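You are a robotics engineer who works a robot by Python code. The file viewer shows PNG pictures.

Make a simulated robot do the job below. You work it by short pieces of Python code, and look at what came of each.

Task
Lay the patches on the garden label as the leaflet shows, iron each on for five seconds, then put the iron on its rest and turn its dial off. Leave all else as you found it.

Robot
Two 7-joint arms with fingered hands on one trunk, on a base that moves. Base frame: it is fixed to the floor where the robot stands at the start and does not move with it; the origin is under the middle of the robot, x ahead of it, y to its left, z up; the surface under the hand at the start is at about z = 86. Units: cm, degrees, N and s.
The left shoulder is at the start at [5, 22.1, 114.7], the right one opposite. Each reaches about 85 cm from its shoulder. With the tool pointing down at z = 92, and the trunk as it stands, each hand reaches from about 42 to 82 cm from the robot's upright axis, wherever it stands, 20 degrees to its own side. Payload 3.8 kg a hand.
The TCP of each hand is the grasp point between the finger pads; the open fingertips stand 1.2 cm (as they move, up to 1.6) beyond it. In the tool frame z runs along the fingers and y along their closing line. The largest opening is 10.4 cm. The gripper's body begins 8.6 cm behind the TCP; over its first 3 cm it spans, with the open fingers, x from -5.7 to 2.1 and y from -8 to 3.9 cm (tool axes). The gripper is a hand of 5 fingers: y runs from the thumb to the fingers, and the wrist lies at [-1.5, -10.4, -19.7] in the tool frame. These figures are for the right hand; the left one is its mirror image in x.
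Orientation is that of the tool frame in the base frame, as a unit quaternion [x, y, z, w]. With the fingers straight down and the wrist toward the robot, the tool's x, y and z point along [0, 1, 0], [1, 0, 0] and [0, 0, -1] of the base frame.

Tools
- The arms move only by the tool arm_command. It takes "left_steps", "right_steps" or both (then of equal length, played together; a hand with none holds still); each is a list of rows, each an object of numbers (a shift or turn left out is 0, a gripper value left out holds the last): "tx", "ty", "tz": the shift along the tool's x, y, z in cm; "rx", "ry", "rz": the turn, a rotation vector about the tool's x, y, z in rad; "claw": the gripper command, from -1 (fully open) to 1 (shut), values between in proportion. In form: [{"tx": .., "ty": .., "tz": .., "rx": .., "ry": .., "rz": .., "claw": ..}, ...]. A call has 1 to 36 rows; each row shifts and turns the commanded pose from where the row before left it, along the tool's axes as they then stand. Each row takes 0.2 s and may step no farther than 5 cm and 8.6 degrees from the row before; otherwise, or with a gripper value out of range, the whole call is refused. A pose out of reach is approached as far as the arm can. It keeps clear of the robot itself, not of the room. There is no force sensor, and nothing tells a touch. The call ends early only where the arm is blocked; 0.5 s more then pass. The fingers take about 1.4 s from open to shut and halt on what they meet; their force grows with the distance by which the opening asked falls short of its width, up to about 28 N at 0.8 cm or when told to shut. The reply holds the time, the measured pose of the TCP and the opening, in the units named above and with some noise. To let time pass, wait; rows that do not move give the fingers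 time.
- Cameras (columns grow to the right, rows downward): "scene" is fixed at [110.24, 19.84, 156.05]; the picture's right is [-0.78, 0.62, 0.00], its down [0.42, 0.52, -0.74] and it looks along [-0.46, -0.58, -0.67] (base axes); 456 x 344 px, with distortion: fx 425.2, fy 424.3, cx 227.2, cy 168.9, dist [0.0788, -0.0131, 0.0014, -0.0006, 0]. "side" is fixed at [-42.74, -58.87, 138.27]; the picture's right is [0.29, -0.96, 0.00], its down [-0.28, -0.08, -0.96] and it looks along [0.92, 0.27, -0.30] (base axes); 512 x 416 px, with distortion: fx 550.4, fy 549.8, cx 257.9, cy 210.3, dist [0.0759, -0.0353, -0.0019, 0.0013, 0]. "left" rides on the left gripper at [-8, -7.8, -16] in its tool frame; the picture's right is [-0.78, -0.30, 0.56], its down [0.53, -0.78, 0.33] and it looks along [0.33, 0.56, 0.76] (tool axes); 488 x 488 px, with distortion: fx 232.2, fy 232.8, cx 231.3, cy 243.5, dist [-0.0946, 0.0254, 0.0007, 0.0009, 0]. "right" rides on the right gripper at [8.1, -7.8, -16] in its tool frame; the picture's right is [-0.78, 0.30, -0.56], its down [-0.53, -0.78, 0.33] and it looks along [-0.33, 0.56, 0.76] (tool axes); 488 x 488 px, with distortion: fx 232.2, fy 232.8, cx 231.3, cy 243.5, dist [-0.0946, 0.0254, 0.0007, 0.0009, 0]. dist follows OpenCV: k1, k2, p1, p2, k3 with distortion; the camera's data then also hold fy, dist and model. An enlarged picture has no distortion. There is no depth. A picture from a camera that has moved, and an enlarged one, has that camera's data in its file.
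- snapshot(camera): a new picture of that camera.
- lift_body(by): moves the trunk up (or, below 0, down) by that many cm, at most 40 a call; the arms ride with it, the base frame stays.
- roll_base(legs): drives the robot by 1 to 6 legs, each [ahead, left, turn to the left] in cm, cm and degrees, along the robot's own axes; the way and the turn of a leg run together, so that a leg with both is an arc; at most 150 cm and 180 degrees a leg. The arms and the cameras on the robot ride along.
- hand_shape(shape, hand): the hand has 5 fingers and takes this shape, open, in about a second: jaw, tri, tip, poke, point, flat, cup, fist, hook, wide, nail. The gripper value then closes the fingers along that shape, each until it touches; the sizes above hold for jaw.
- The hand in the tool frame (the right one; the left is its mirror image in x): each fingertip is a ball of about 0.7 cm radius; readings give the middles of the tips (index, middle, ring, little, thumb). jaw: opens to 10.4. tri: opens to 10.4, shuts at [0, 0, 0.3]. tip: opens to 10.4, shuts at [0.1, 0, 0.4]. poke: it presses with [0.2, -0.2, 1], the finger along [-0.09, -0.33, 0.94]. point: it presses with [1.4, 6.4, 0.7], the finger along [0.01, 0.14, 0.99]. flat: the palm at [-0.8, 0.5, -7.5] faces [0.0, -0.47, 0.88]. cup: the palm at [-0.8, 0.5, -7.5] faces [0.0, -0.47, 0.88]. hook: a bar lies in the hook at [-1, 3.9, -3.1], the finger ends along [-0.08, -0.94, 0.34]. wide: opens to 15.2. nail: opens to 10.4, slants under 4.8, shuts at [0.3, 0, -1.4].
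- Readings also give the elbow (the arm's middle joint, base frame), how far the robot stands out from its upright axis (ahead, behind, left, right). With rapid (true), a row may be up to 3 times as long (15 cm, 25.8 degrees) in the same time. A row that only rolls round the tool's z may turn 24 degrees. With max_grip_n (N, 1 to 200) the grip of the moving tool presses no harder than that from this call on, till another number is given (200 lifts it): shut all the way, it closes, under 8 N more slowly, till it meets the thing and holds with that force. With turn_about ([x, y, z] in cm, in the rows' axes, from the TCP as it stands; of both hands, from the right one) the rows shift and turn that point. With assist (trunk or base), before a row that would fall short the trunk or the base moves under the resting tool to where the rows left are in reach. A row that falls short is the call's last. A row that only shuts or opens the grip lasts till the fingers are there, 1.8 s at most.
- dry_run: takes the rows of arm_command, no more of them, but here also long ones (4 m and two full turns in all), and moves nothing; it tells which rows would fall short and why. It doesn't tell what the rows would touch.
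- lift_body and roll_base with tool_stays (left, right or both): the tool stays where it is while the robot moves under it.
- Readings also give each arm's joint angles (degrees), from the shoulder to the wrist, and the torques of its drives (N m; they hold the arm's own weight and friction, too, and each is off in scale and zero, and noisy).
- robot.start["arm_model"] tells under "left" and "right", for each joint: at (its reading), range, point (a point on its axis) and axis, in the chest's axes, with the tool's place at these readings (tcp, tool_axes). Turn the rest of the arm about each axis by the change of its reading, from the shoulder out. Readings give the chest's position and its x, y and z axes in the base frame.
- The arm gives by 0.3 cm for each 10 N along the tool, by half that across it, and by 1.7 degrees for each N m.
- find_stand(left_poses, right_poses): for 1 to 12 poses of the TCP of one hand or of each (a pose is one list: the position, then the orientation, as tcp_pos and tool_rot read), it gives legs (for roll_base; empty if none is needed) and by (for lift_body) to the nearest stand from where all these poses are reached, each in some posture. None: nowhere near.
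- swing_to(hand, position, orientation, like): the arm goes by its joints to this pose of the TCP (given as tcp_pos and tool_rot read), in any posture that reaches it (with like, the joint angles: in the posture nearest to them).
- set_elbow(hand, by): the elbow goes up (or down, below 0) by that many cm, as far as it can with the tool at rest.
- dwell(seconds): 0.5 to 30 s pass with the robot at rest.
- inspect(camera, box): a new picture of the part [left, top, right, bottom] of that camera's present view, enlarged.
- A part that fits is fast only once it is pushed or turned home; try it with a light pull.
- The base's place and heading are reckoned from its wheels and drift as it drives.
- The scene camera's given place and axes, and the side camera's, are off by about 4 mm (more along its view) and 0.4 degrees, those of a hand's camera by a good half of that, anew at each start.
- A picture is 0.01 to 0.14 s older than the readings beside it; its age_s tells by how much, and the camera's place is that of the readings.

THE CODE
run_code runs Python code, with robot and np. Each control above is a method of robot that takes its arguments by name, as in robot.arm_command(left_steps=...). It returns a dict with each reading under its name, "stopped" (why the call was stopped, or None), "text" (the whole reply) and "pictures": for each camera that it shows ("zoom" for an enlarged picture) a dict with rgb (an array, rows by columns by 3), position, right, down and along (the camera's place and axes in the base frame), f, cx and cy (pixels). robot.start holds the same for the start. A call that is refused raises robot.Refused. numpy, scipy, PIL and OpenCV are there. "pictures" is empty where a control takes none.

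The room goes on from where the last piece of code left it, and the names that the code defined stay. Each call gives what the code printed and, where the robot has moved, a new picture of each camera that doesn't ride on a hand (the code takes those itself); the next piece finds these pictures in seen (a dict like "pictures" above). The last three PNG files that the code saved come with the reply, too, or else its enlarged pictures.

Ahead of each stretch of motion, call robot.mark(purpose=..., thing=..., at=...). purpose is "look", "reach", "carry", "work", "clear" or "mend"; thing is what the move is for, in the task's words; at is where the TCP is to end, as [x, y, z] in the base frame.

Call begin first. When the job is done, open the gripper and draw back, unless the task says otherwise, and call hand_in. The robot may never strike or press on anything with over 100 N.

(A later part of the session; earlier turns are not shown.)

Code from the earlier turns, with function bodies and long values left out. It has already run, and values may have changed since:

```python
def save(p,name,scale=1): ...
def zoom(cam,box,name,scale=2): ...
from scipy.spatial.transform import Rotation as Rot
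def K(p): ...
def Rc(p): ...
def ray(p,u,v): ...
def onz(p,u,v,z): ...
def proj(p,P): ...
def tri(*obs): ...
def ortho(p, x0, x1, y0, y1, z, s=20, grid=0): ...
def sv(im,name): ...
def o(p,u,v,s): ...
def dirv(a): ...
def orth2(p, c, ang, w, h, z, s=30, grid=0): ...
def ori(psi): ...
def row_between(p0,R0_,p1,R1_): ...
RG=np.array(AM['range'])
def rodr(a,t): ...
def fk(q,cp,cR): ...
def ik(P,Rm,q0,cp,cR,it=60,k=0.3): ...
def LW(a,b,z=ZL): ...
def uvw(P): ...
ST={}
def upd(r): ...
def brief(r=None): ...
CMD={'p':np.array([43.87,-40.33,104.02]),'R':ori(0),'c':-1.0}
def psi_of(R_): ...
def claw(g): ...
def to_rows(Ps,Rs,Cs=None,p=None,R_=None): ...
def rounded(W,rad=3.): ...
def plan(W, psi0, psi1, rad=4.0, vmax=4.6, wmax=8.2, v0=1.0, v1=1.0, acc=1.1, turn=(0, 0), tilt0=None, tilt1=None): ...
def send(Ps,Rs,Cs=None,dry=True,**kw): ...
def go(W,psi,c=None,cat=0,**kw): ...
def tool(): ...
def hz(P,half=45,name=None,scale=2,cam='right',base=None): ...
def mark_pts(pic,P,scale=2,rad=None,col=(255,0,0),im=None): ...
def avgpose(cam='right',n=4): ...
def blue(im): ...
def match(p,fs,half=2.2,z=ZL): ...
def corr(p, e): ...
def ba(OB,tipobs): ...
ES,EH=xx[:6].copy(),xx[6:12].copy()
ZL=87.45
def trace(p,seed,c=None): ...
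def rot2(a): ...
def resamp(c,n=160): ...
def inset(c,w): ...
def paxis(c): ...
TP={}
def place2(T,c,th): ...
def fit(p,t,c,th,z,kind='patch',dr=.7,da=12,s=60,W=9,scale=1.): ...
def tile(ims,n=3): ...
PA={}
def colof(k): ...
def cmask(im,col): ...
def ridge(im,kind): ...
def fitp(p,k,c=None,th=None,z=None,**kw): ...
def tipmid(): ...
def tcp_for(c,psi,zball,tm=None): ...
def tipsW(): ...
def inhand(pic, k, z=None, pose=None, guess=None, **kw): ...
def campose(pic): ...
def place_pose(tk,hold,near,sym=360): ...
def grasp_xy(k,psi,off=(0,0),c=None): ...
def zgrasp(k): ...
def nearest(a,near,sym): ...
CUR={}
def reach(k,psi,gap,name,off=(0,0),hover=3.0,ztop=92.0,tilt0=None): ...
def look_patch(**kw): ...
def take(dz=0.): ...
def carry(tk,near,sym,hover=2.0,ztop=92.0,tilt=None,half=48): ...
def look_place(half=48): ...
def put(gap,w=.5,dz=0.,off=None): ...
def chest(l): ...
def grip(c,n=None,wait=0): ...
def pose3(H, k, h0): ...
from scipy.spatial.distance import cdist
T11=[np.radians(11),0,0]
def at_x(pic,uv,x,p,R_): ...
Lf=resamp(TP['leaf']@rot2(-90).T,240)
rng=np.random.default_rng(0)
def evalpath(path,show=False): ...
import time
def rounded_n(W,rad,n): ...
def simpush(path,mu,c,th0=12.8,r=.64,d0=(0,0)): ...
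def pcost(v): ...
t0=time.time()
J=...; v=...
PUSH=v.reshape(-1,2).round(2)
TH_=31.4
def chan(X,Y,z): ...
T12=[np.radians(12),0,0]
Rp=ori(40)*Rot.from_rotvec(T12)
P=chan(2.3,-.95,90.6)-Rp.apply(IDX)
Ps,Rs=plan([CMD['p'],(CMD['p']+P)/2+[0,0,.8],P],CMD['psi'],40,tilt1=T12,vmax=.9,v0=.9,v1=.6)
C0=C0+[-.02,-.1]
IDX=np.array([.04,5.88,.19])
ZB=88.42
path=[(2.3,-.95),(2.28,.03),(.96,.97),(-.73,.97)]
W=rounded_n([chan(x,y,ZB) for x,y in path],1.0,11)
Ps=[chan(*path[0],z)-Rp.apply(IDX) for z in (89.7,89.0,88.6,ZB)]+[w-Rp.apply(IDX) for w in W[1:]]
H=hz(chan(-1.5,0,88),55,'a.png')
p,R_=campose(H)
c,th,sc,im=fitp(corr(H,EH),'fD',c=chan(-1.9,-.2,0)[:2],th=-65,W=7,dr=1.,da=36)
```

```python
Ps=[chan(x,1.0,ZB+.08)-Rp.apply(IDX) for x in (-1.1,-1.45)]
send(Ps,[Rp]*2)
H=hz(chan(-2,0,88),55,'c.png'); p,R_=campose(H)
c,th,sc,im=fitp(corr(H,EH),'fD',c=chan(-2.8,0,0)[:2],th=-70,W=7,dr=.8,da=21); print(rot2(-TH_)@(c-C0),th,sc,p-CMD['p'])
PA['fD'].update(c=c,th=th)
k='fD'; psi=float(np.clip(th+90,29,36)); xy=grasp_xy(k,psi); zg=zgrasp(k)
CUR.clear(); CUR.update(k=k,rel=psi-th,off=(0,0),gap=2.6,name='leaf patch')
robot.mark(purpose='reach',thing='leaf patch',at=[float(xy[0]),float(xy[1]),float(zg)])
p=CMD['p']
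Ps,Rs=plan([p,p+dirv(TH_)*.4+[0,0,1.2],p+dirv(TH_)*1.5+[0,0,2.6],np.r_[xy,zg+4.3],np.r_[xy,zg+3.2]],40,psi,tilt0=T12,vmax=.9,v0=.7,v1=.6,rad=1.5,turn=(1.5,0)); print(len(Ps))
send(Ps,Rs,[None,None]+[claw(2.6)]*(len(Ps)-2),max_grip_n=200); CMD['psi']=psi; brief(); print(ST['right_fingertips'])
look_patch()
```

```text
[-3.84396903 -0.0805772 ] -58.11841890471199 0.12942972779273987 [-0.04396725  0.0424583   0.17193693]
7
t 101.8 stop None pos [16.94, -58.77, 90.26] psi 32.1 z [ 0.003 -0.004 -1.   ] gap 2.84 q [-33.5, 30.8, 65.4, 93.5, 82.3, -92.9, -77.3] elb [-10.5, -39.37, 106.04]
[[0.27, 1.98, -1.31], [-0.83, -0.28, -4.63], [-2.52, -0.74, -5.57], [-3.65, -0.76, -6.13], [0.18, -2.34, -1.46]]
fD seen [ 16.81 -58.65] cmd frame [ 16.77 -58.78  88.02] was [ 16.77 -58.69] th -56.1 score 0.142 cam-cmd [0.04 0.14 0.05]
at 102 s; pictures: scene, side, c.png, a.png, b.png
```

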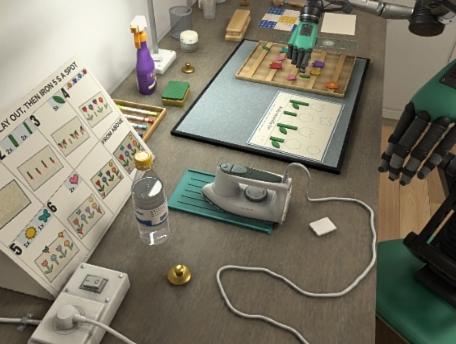

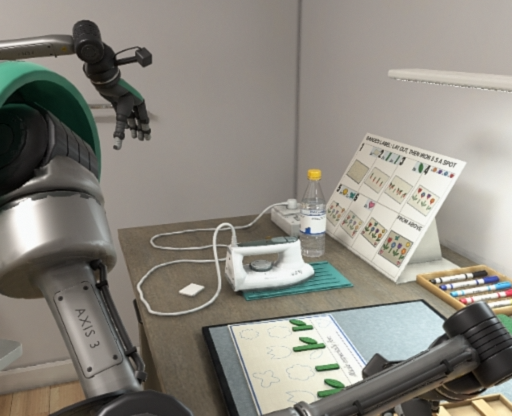

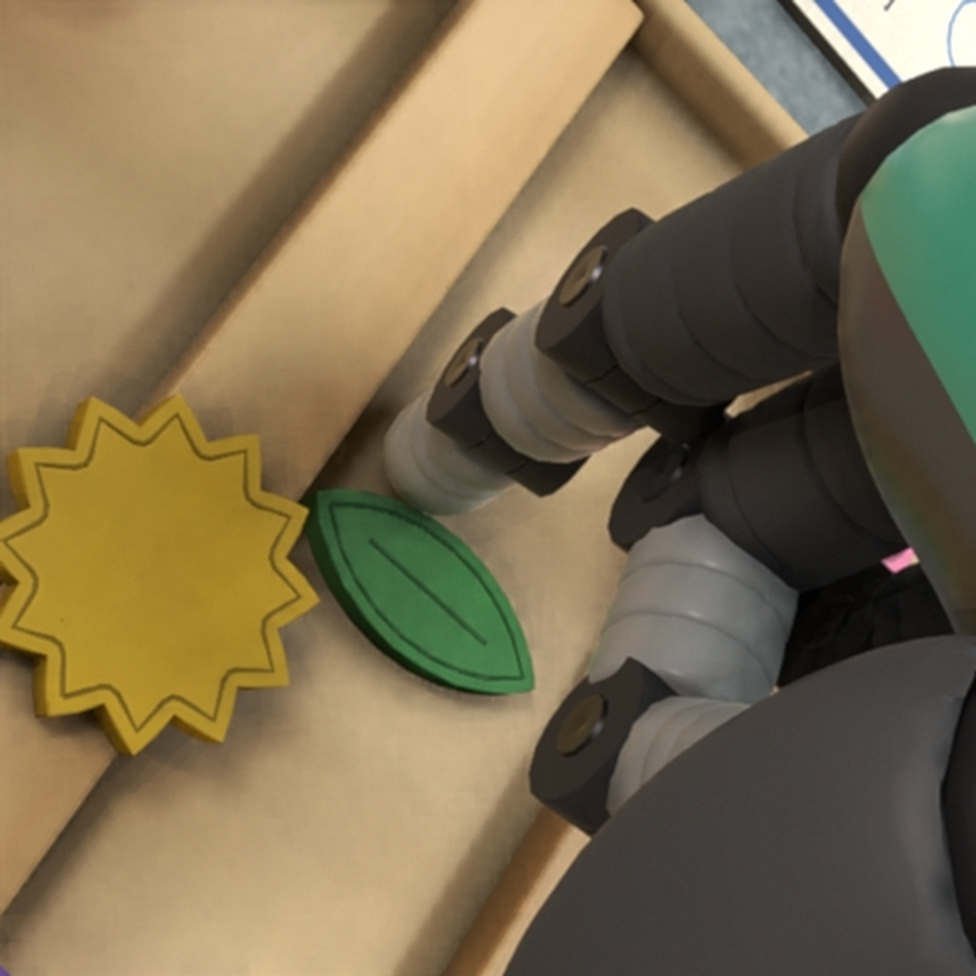

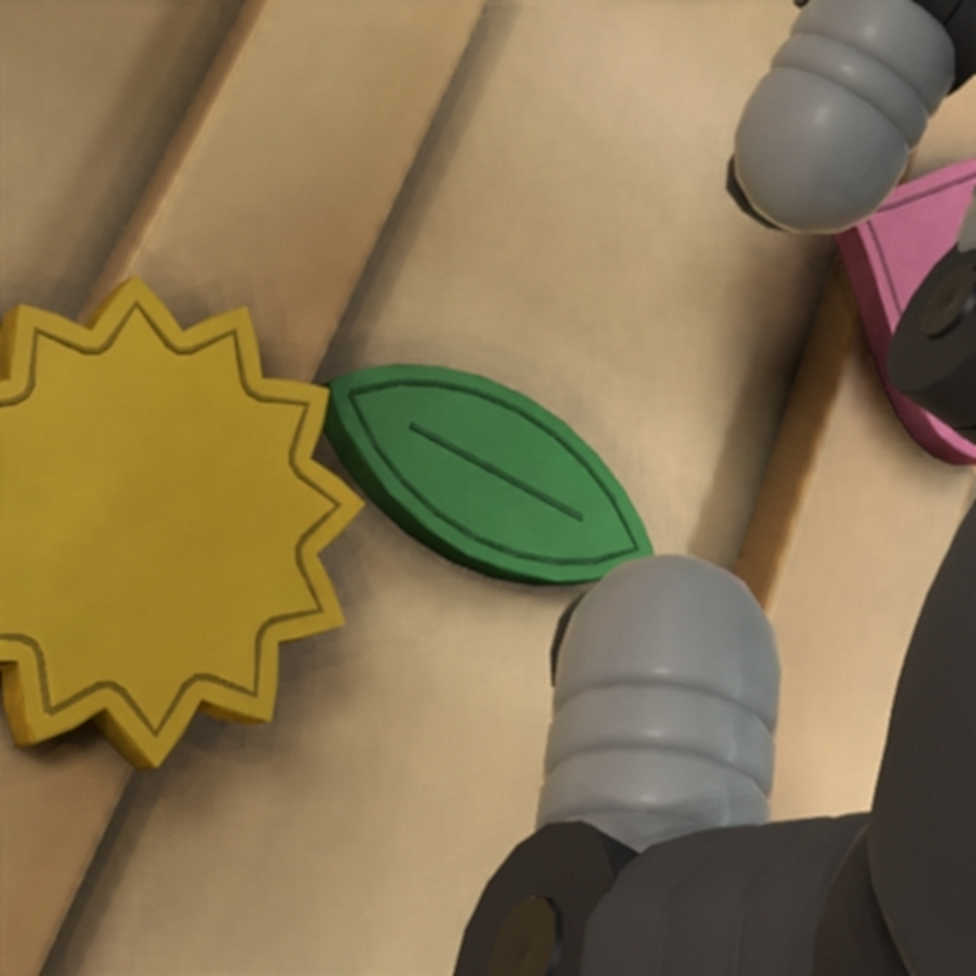

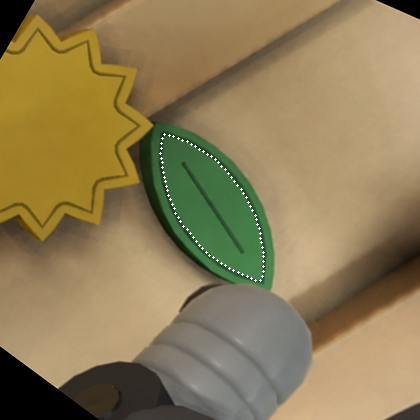

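```python
Hw=hz(chan(-7,0,88.5),110); Hc=corr(Hw,EH)
c,th,sc,im=fitp(corr(CUR['H'],EH),'sun',W=7,da=15); print('sun',c,th,sc); PA['sun'].update(c=c,th=th)
def toch(Q): return (np.atleast_2d(Q)[:,:2]-C0)@rot2(-TH_).T
lf=place2(TP['leaf'],CUR['c'],CUR['th']); su=place2(TP['sun'],c,th); pu=place2(TP['tulip'],PA['purple']['c'],PA['purple']['th'])
print('leaf-sun',cdist(lf,su).min(),'leaf',toch(CUR['c']))
for psi in (32,35,38):
    xy=grasp_xy('fD',psi,(0,.15),CUR['c']); Rr=ori(psi)
    ax=np.array([np.r_[xy,0]+Rr.apply([.2-.35*t,-2.2-2.2*t,0]) for t in np.linspace(0,1,10)])[:,:2]
    print(psi,'thumb axis to sun',cdist(ax,su).min().round(2),'tulip',cdist(ax,pu).min().round(2))
im,f=orth2(Hc,chan(-6,0,0),31.4,12,16,88.87,60,1); sv(im,'b.png')
```

```text
sun [ 13.60095967 -57.2631719 ] -58.75401026270623 0.11989452689886093
leaf-sun 0.513286148513302 leaf [[-3.84353214 -0.11297569]]
32 thumb axis to sun 1.42 tulip 2.51
35 thumb axis to sun 1.53 tulip 2.7
38 thumb axis to sun 1.64 tulip 2.89
at 102 s; pictures: b.png
```

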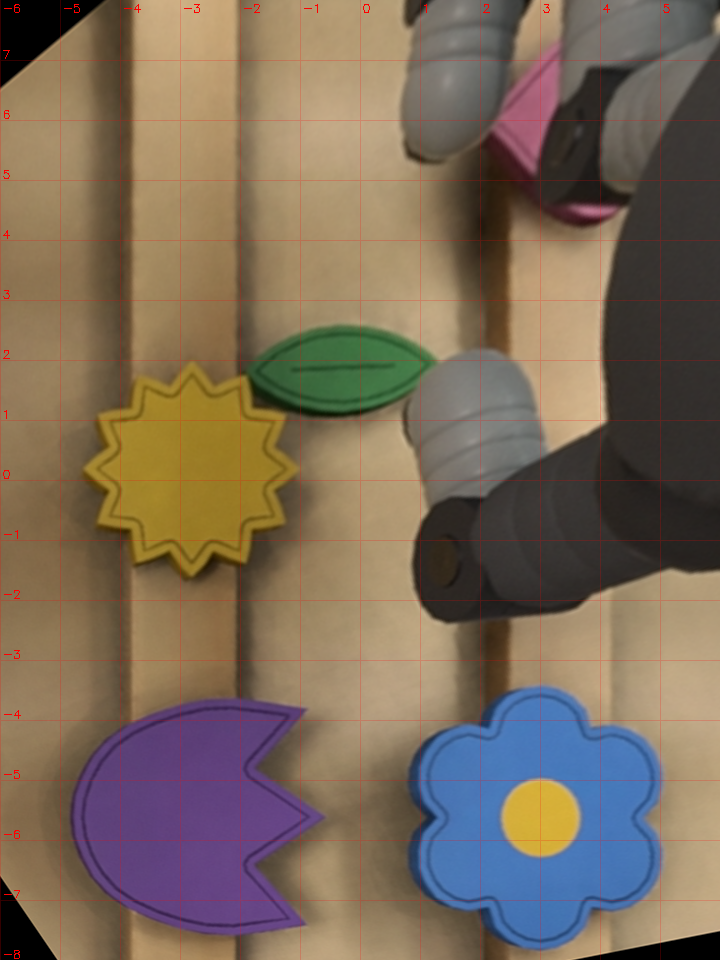

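```python
CUR['rel']=90.; CUR['off']=(0,.05)
h=take(dz=-.03)
assert .8<ST['right_finger_gap']<1.45 and abs(h['a']+90)<12
TM9=[-np.radians(9),0,0]
carry('f3',70,180,tilt=TM9)
sd=hz(tipsW().mean(0),32,'c.png',cam='side')
```

```text
down [16.87, -58.84, 87.18] [[0.18, 2.14, -1.4], [0.16, -2.16, -1.47]]
gap 1.09 [[0.24, 1.08, -1.44], [0.31, -1.37, -1.57]]
in hand [ 0.36 -0.01 -0.93] a -88.7 score 0.103 expected [ 0.33 -0.1  -0.93] -90.0
t 107.1 stop None pos [38.39, -44.39, 88.99] psi 69.2 z [ 0.056  0.142 -0.988] gap 0.82 q [2.4, 46.3, 17.6, 78.1, 89.4, -92.9, -87.0] elb [5.16, -44.11, 106.66]
[[0.35, 1.01, -1.38], [0.29, -1.47, -1.54]]
in hand [ 0.57 -0.11 -0.95] a -90.8 score 0.074 | at grasp [ 0.36 -0.01 -0.93] -88.7
outline [-0.09  0.1 ] dth -0.3 score 0.108 cam-cmd [-0.14  0.06  0.08] -> off [0.05 0.05]
at 107 s; pictures: scene, side, a.png, b.png, c.png
```

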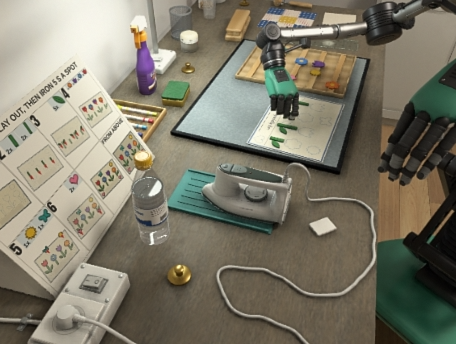

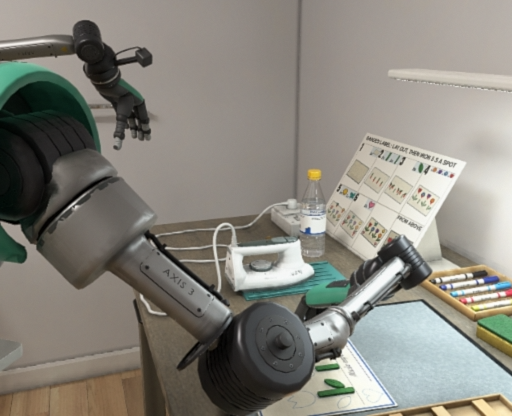

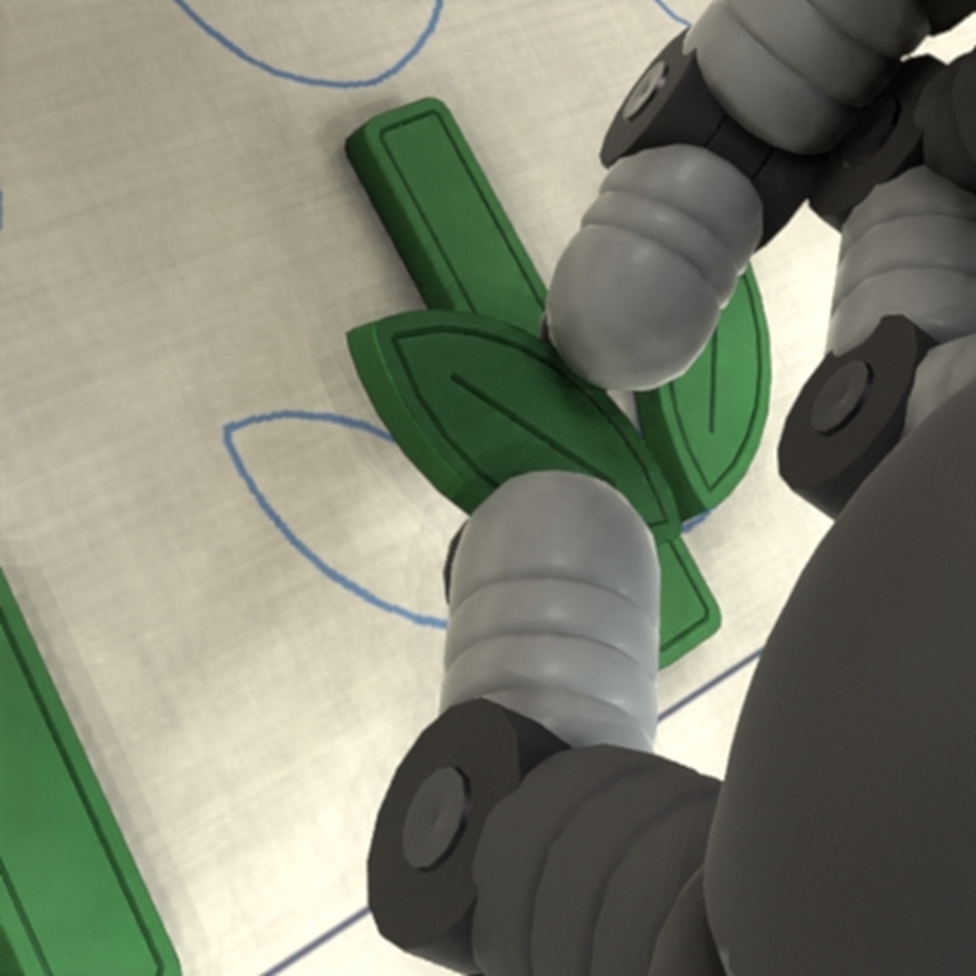

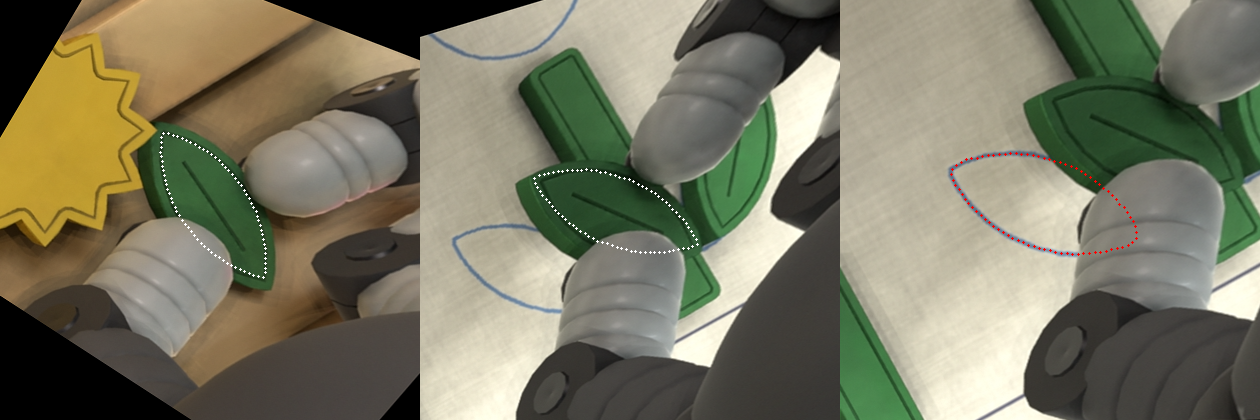

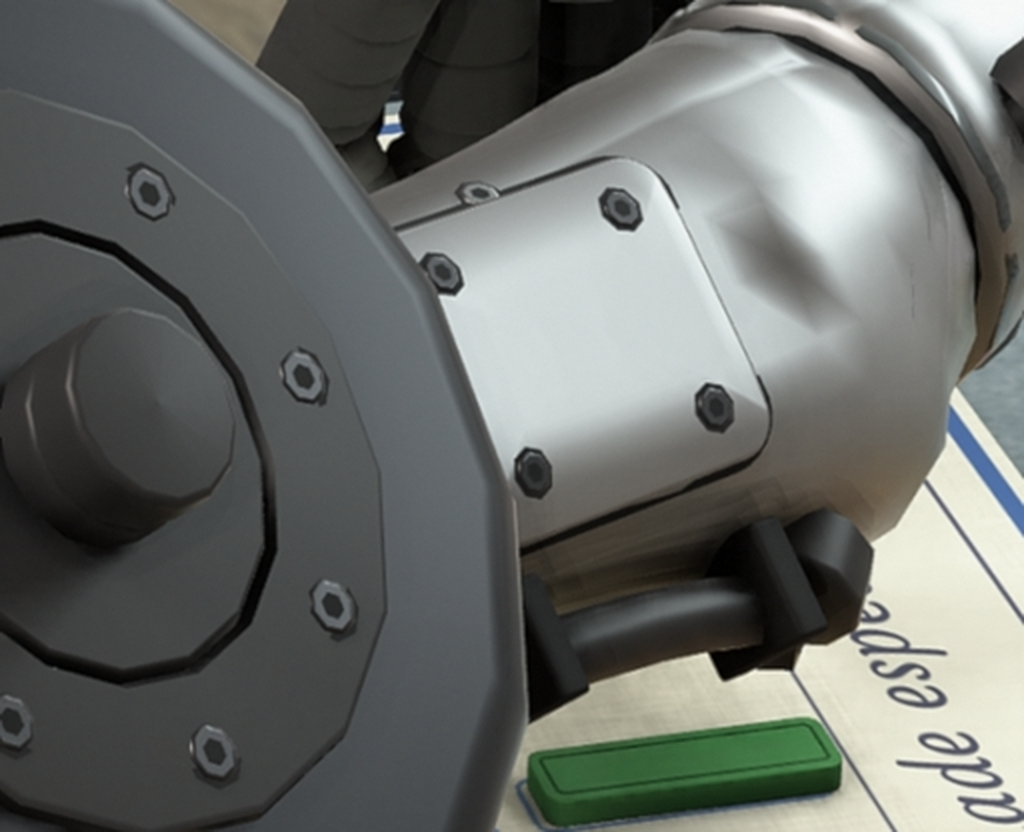

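```python
CUR['hold']=CUR['hold2']=dict(c=np.array([.45,-.15,-.88]),a=-88.5)
put(2.0,w=0,dz=.38,off=[.03,.04])
def simpath(Ps,Rs,q0=None,l=11):
    q=np.array(ST['right_joint angles']) if q0 is None else q0; out=[]
    for P,R_ in zip(Ps,Rs):
        q,e,pp=ik(np.array(P),R_.as_matrix(),q,*chest(l),it=14); out.append((e,min((q-RG[:,0]).min(),(RG[:,1]-q).min()),pp[3][2]))
    out=np.array(out); print('max err %.2f min margin %.0f min elbow z %.0f'%(out[:,0].max(),out[:,1].min(),out[:,2].min()),q.round(0)); return q
k='fC'; psi=-166; xy=grasp_xy(k,psi); p=CMD['p']
Ps,Rs=plan([p,p+[0,0,3.2],np.r_[p[:2]+[-1,-4],92.5],np.r_[27,-66,93.5],np.r_[xy+[1,1.5],93],np.r_[xy,zgrasp(k)+3]],CMD['psi'],psi,rad=6,turn=(2,0),v0=.7,tilt0=TM9); print(len(Ps))
d=robot.dry_run(right_steps=to_rows(Ps+[Ps[-1]-[0,0,3.1]],Rs+[Rs[-1]])); print(d['text'])
simpath(Ps,Rs)
```

```text
down [ 38.62 -44.36  87.41] [38.49, -44.36, 87.46] [[0.3, 1.03, -1.28], [0.29, -1.47, -1.54]]
gap 1.87 [[0.22, 1.63, -1.33], [0.29, -1.76, -1.51]]
LAID fD f3 [-0.01  0.16] dth -1.0 score 0.126 cam-cmd [-0.1  -0.08 -0.  ]
31
every row is in reach
right fingertips at the last pose, as now bent (base frame): [[12.7, -79.6, 89.1], [14.5, -78.1, 92.6], [14.4, -76.4, 93.4], [14.2, -75.3, 94.0], [16.2, -78.8, 89.3]]
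max err 0.00 min margin 20 min elbow z 101 [ 44.  40.  75.  47. -68. -91.  85.]
at 109 s; pictures: scene, side, c.png
```

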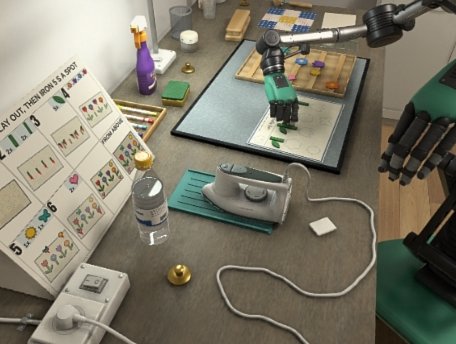

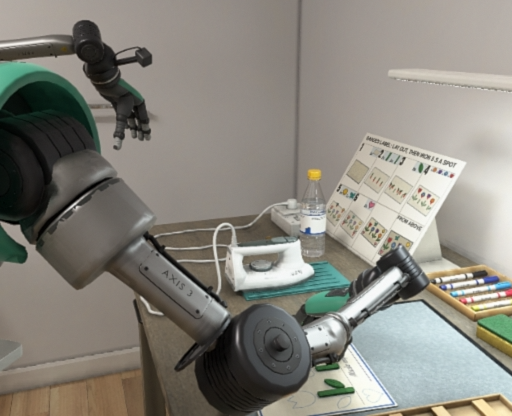

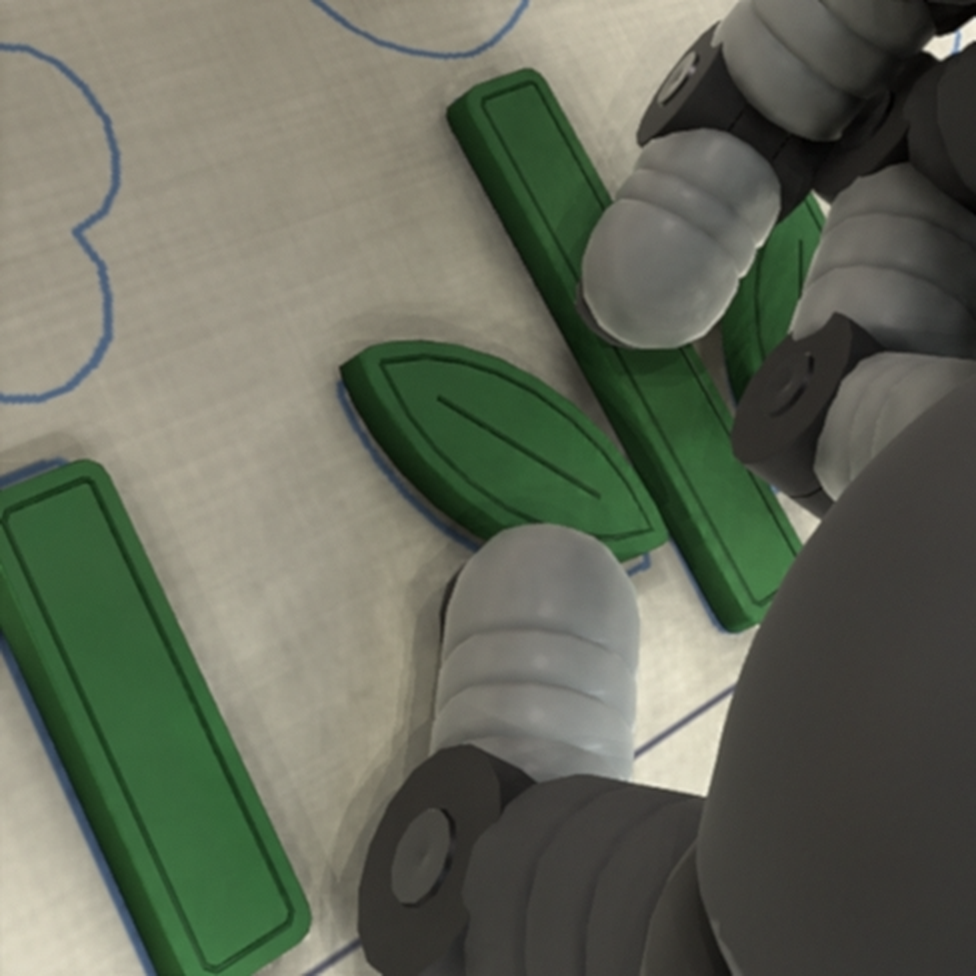

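```python
CUR.clear(); CUR.update(k='fC',rel=-90.,off=(0,0),gap=2.5,name='leaf patch')
robot.mark(purpose='reach',thing='leaf patch',at=[float(xy[0]),float(xy[1]),float(zgrasp('fC'))])
send(Ps,Rs,[None]*4+[claw(2.5)]*(len(Ps)-4)); CMD['psi']=psi; brief()
look_patch()
```

```text
t 116.3 stop None pos [14.36, -79.0, 90.92] psi -166.0 z [ 0. -0. -1.] gap 2.37 q [23.4, 46.9, 52.8, 46.3, -29.8, -101.8, 95.3] elb [10.39, -45.1, 109.63]
fC seen [ 14.26 -79.29] cmd frame [ 14.18 -79.41  89.  ] was [ 14.55 -79.27] th -76.5 score 0.153 cam-cmd [ 0.09  0.12 -0.13]
at 116 s; pictures: scene, side, a.png, b.png
```

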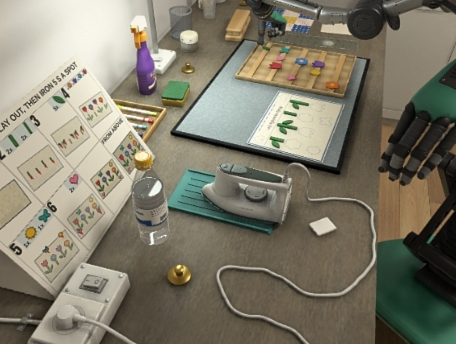

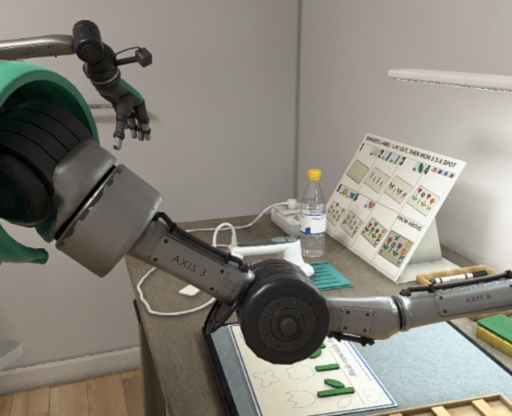

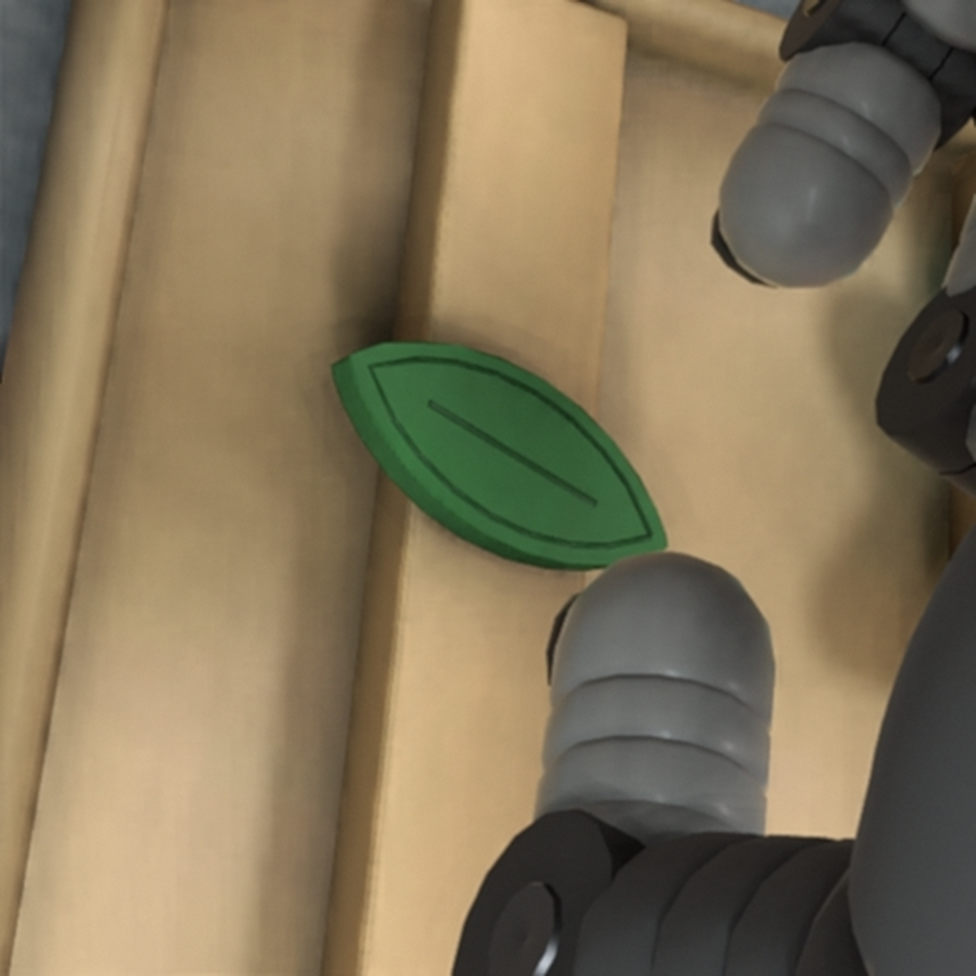

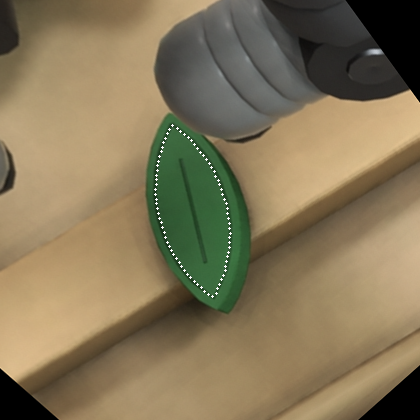

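```python
h=take(dz=-.03)
assert .8<ST['right_finger_gap']<1.45 and abs(h['a']-90)<12
carry('f1',-110,180,tilt=T11)
sd=hz(tipsW().mean(0),32,'c.png',cam='side')
```

```text
down [14.04, -79.03, 87.98] [[0.32, 1.94, -1.34], [0.22, -2.13, -1.41]]
gap 1.05 [[0.4, 1.1, -1.4], [0.31, -1.48, -1.56]]
in hand [ 0.4  -0.04 -0.93] a 91.6 score 0.098 expected [ 0.28 -0.1  -0.93] 90.0
t 121.8 stop None pos [26.59, -50.47, 88.81] psi -111.4 z [ 0.07   0.175 -0.982] gap 0.74 q [-1.6, 5.6, 37.3, 118.2, -19.6, -110.2, 66.5] elb [2.73, -27.0, 97.13]
[[0.26, 1.0, -1.32], [0.22, -1.46, -1.34]]
in hand [ 0.52 -0.25 -0.89] a 85.0 score 0.092 | at grasp [ 0.4  -0.04 -0.93] 91.6
outline [-0.36 -0.09] dth -0.3 score 0.064 cam-cmd [-0.02 -0.02  0.02] -> off [-0.34 -0.08]
at 122 s; pictures: scene, side, a.png, b.png, c.png
```

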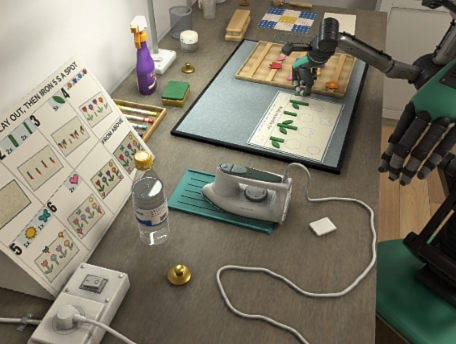

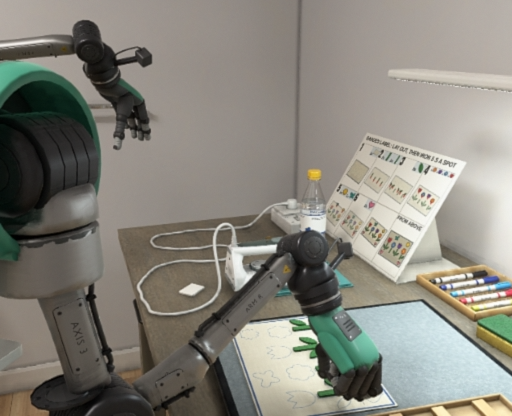

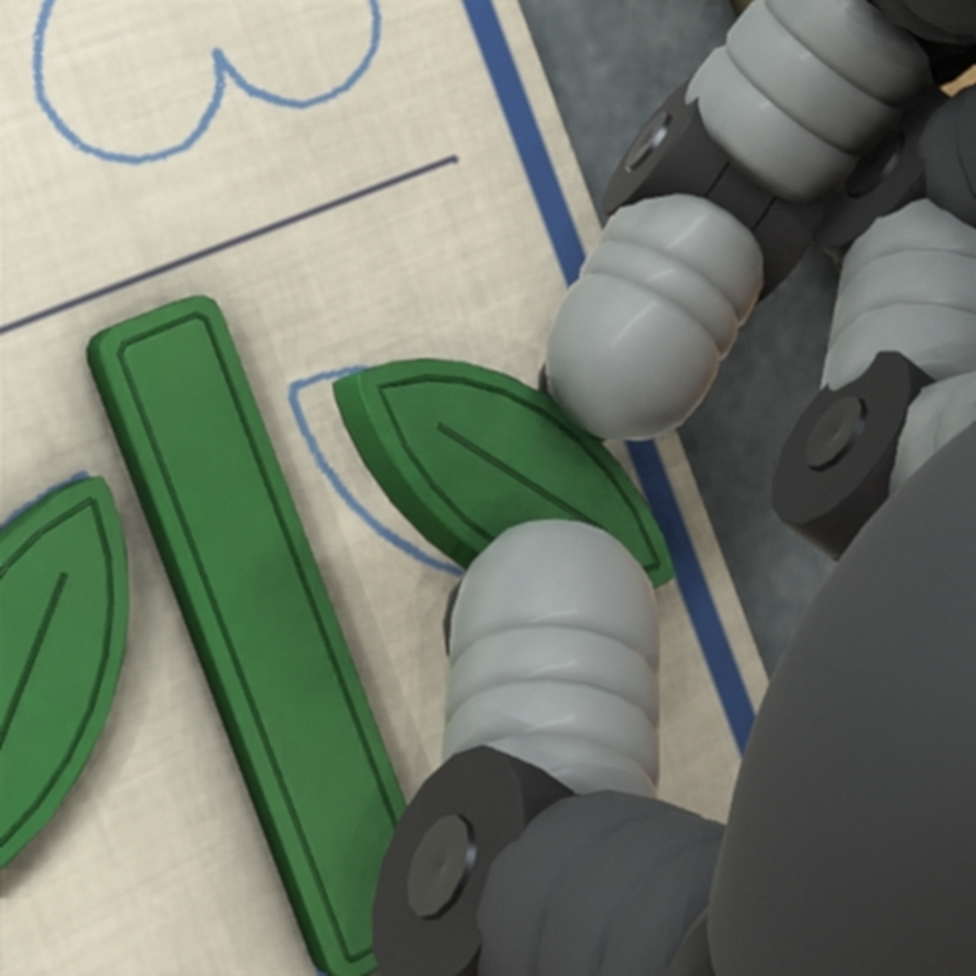

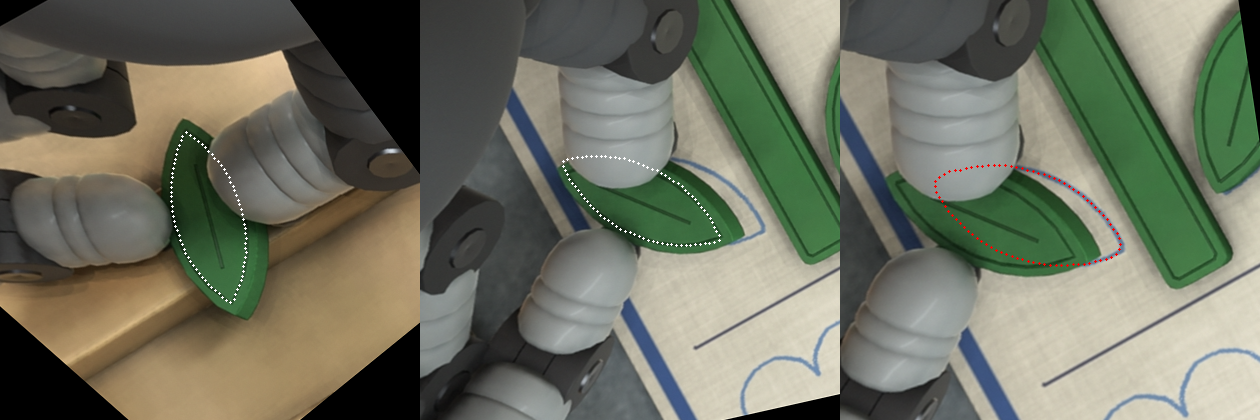

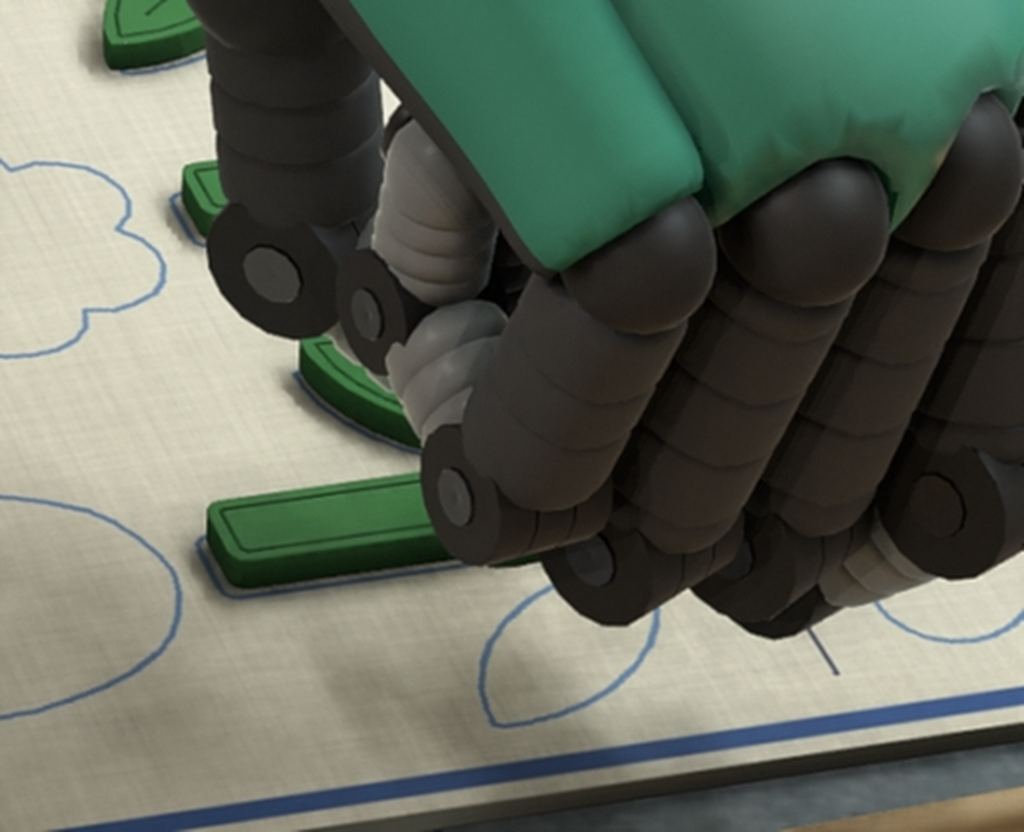

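```python
CUR['hold']=CUR['hold2']=dict(c=np.array([.5,-.19,-.88]),a=92.5)
put(2.0,w=0,dz=.33,off=[-.32,-.08]); brief()
```

```text
down [ 26.13 -50.65  87.31] [26.15, -50.63, 87.26] [[0.35, 0.98, -1.39], [0.22, -1.46, -1.34]]
gap 2.26 [[0.19, 1.85, -1.37], [0.2, -1.88, -1.48]]
LAID fC f1 [-0.4  -0.04] dth 0.2 score 0.125 cam-cmd [-0.08  0.06  0.06]
t 124.4 stop None pos [26.16, -50.51, 87.35] psi -111.9 z [ 0.07   0.173 -0.982] gap 2.26 q [-2.7, 4.4, 37.8, 117.1, -19.6, -107.5, 67.5] elb [1.97, -26.24, 97.27]
at 124 s; pictures: scene, side, c.png
```

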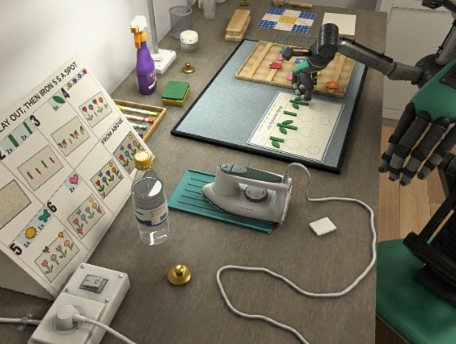

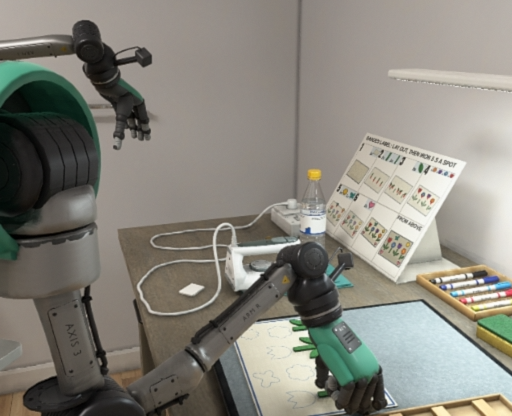

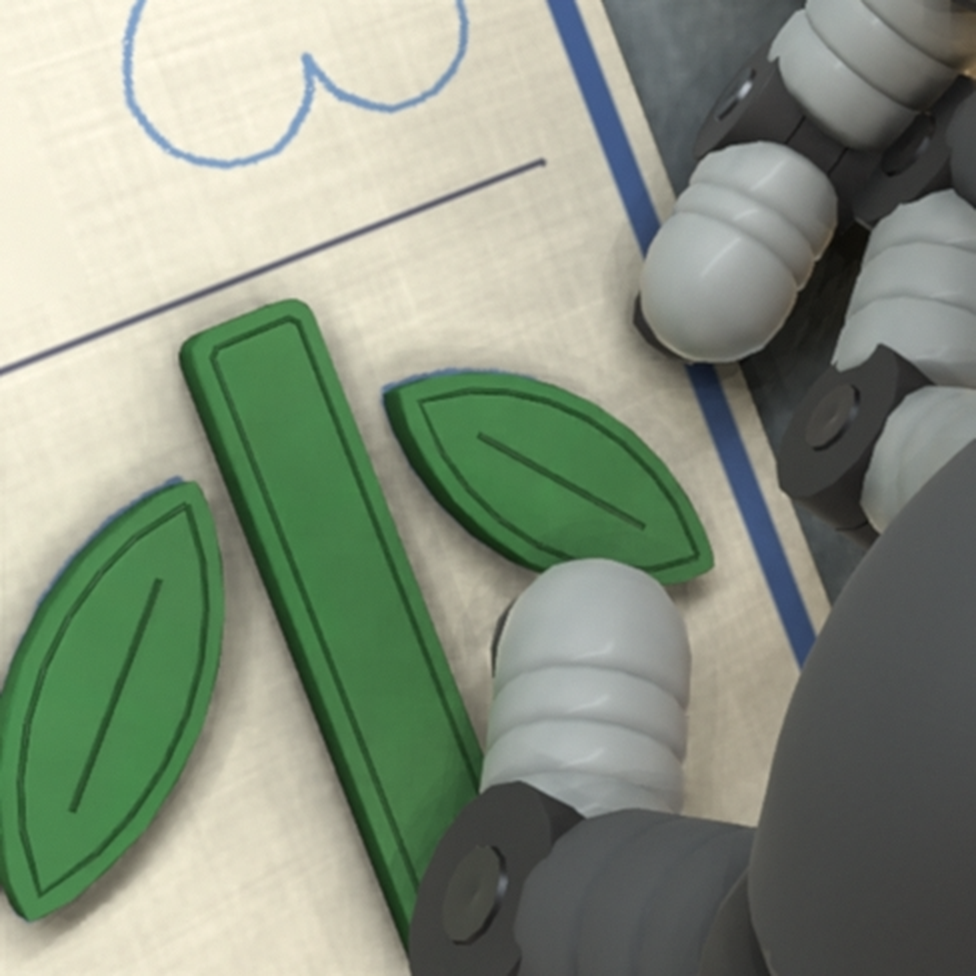

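```python
Hq=corr(CUR['Hp'],EH); p,R_=campose(CUR['Hp'])
Xt=onz(*o(Hq,456,159,2),ZL); dpx=proj(sd,Xt)[0]-np.array(o(sd,837,673,2)[1:]); print(dpx)
print('thumb cap',at_x(sd,np.array(o(sd,272,274,2)[1:])+dpx,-.9,p,R_),'bottom',at_x(sd,np.array(o(sd,290,338,2)[1:])+dpx,-.8,p,R_))
print('index DIP bottom',at_x(sd,np.array(o(sd,778,637,2)[1:])+dpx,-.4,p,R_),'PIP cap',at_x(sd,np.array(o(sd,938,506,2)[1:])+dpx,-.7,p,R_))
PA['purple']['th']=-58.8
reach('purple',-148.8,4.5,'purple tulip patch',off=(0,.35),tilt0=T11); print(ST['right_fingertips'])
```

```text
[-21.5599748   14.92578173]
thumb cap [-0.9  -3.34 -1.64] bottom [-0.8  -3.01 -0.91]
index DIP bottom [-0.4   2.96 -0.63] PIP cap [-0.7   4.29 -3.51]
t 126.5 stop None pos [8.29, -60.24, 90.95] psi -148.8 z [-0.001 -0.002 -1.   ] gap 4.39 q [-1.7, 5.3, 62.8, 116.1, -33.6, -112.2, 71.4] elb [1.26, -27.46, 97.42]
purple seen [  8.1  -60.26] cmd frame [  8.27 -60.36  88.9 ] was [  8.58 -60.25] th -58.4 score 0.114 cam-cmd [-0.18  0.1  -0.03]
[[0.07, 2.9, -1.39], [-0.94, -0.35, -4.74], [-2.54, -0.65, -5.43], [-3.69, -0.9, -6.24], [0.1, -3.02, -1.42]]
at 126 s; pictures: scene, side, a.png, b.png
```

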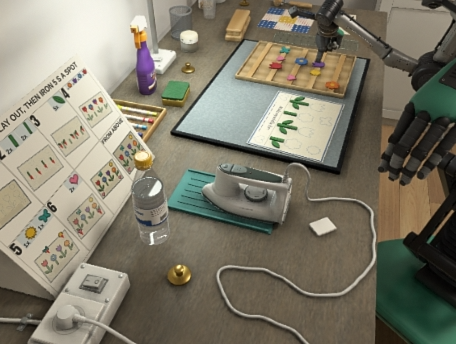

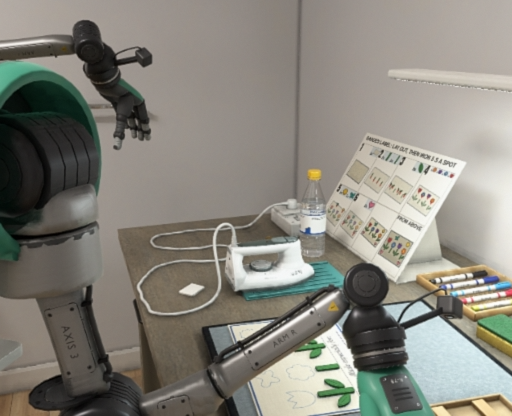

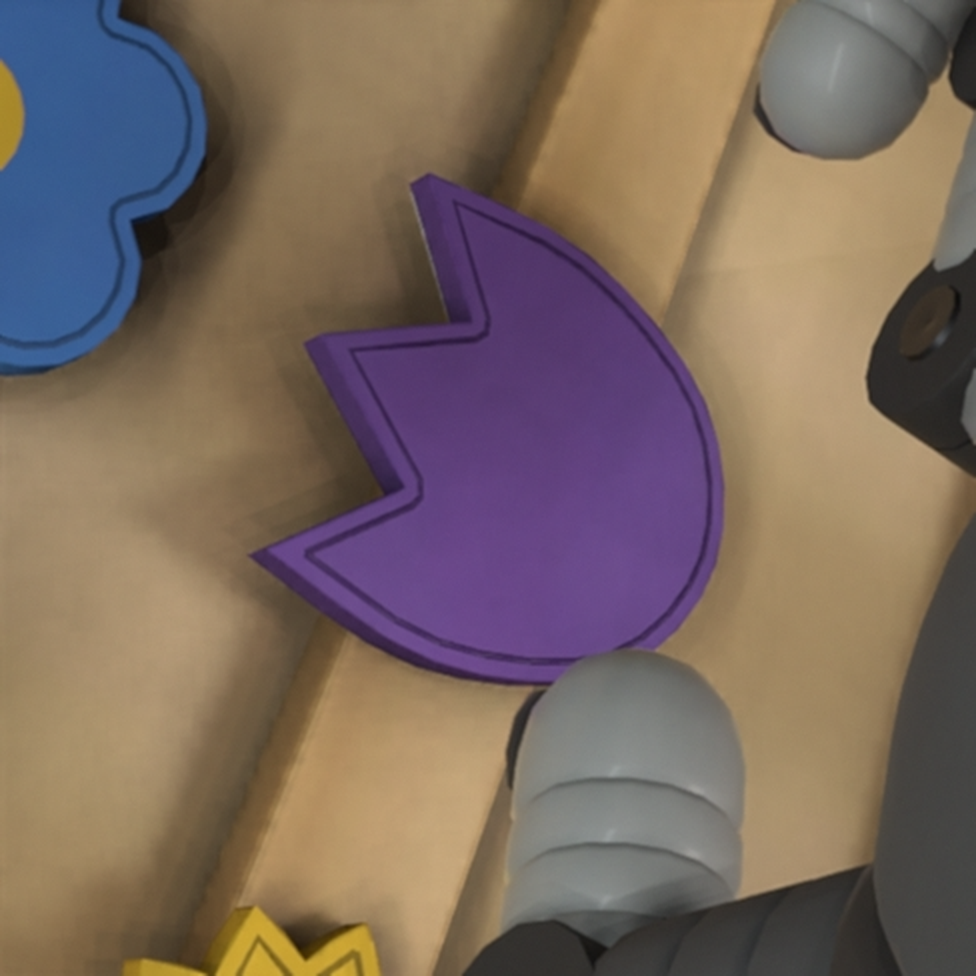

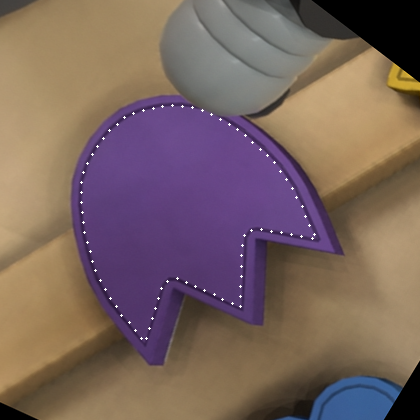

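```python
TM=np.array([0.05,0.02,0.])
h=take(dz=0.); brief()
P,psi=place_pose('purple',h,30,360); print(P,psi)
p=CMD['p']; up=[p+[0,0,.8],p+[0,0,1.6]]
Ps,Rs=plan([up[-1],np.r_[p[:2],91.5],np.r_[24,-62,92],np.r_[P[:2]+[0,-3],92],P+[0,0,2]],CMD['psi'],psi,rad=10,v0=1.2,turn=(1.,0)); print(len(Ps))
d=robot.dry_run(right_steps=to_rows(up+Ps,[CMD['R']]*2+Rs)); print(d['text'][:300]); simpath(Ps,Rs)
```

```text
down [8.24, -60.48, 88.03] [[0.07, 2.9, -1.39], [0.1, -3.02, -1.42]]
gap 3.36 [[0.23, 2.35, -1.38], [0.05, -2.58, -1.53]]
in hand [-0.23  0.04 -0.9 ] a 90.8 score 0.102 expected [-0.3   0.02 -0.9 ] 90.0
t 129.4 stop None pos [8.27, -60.45, 88.01] psi -148.3 z [ 0.003 -0.004 -1.   ] gap 3.36 q [-2.0, 3.3, 63.0, 112.9, -33.1, -107.4, 73.6] elb [1.09, -26.13, 97.23]
[ 36.95169789 -38.27859252  86.95027775] 28.355185964222244
23
every row is in reach
right fingertips at the last pose, as now bent (base frame): [[38.9, -37.0, 90.3], [37.0, -39.2, 94.4], [37.6, -40.8, 95.2], [38.0, -41.8, 95.7], [34.6, -39.4, 90.4]]
max err 0.00 min margin 10 min elbow z 97 [-17.  32.  26. 115.  60. -74. -36.]
at 129 s; pictures: scene, side, a.png, b.png
```

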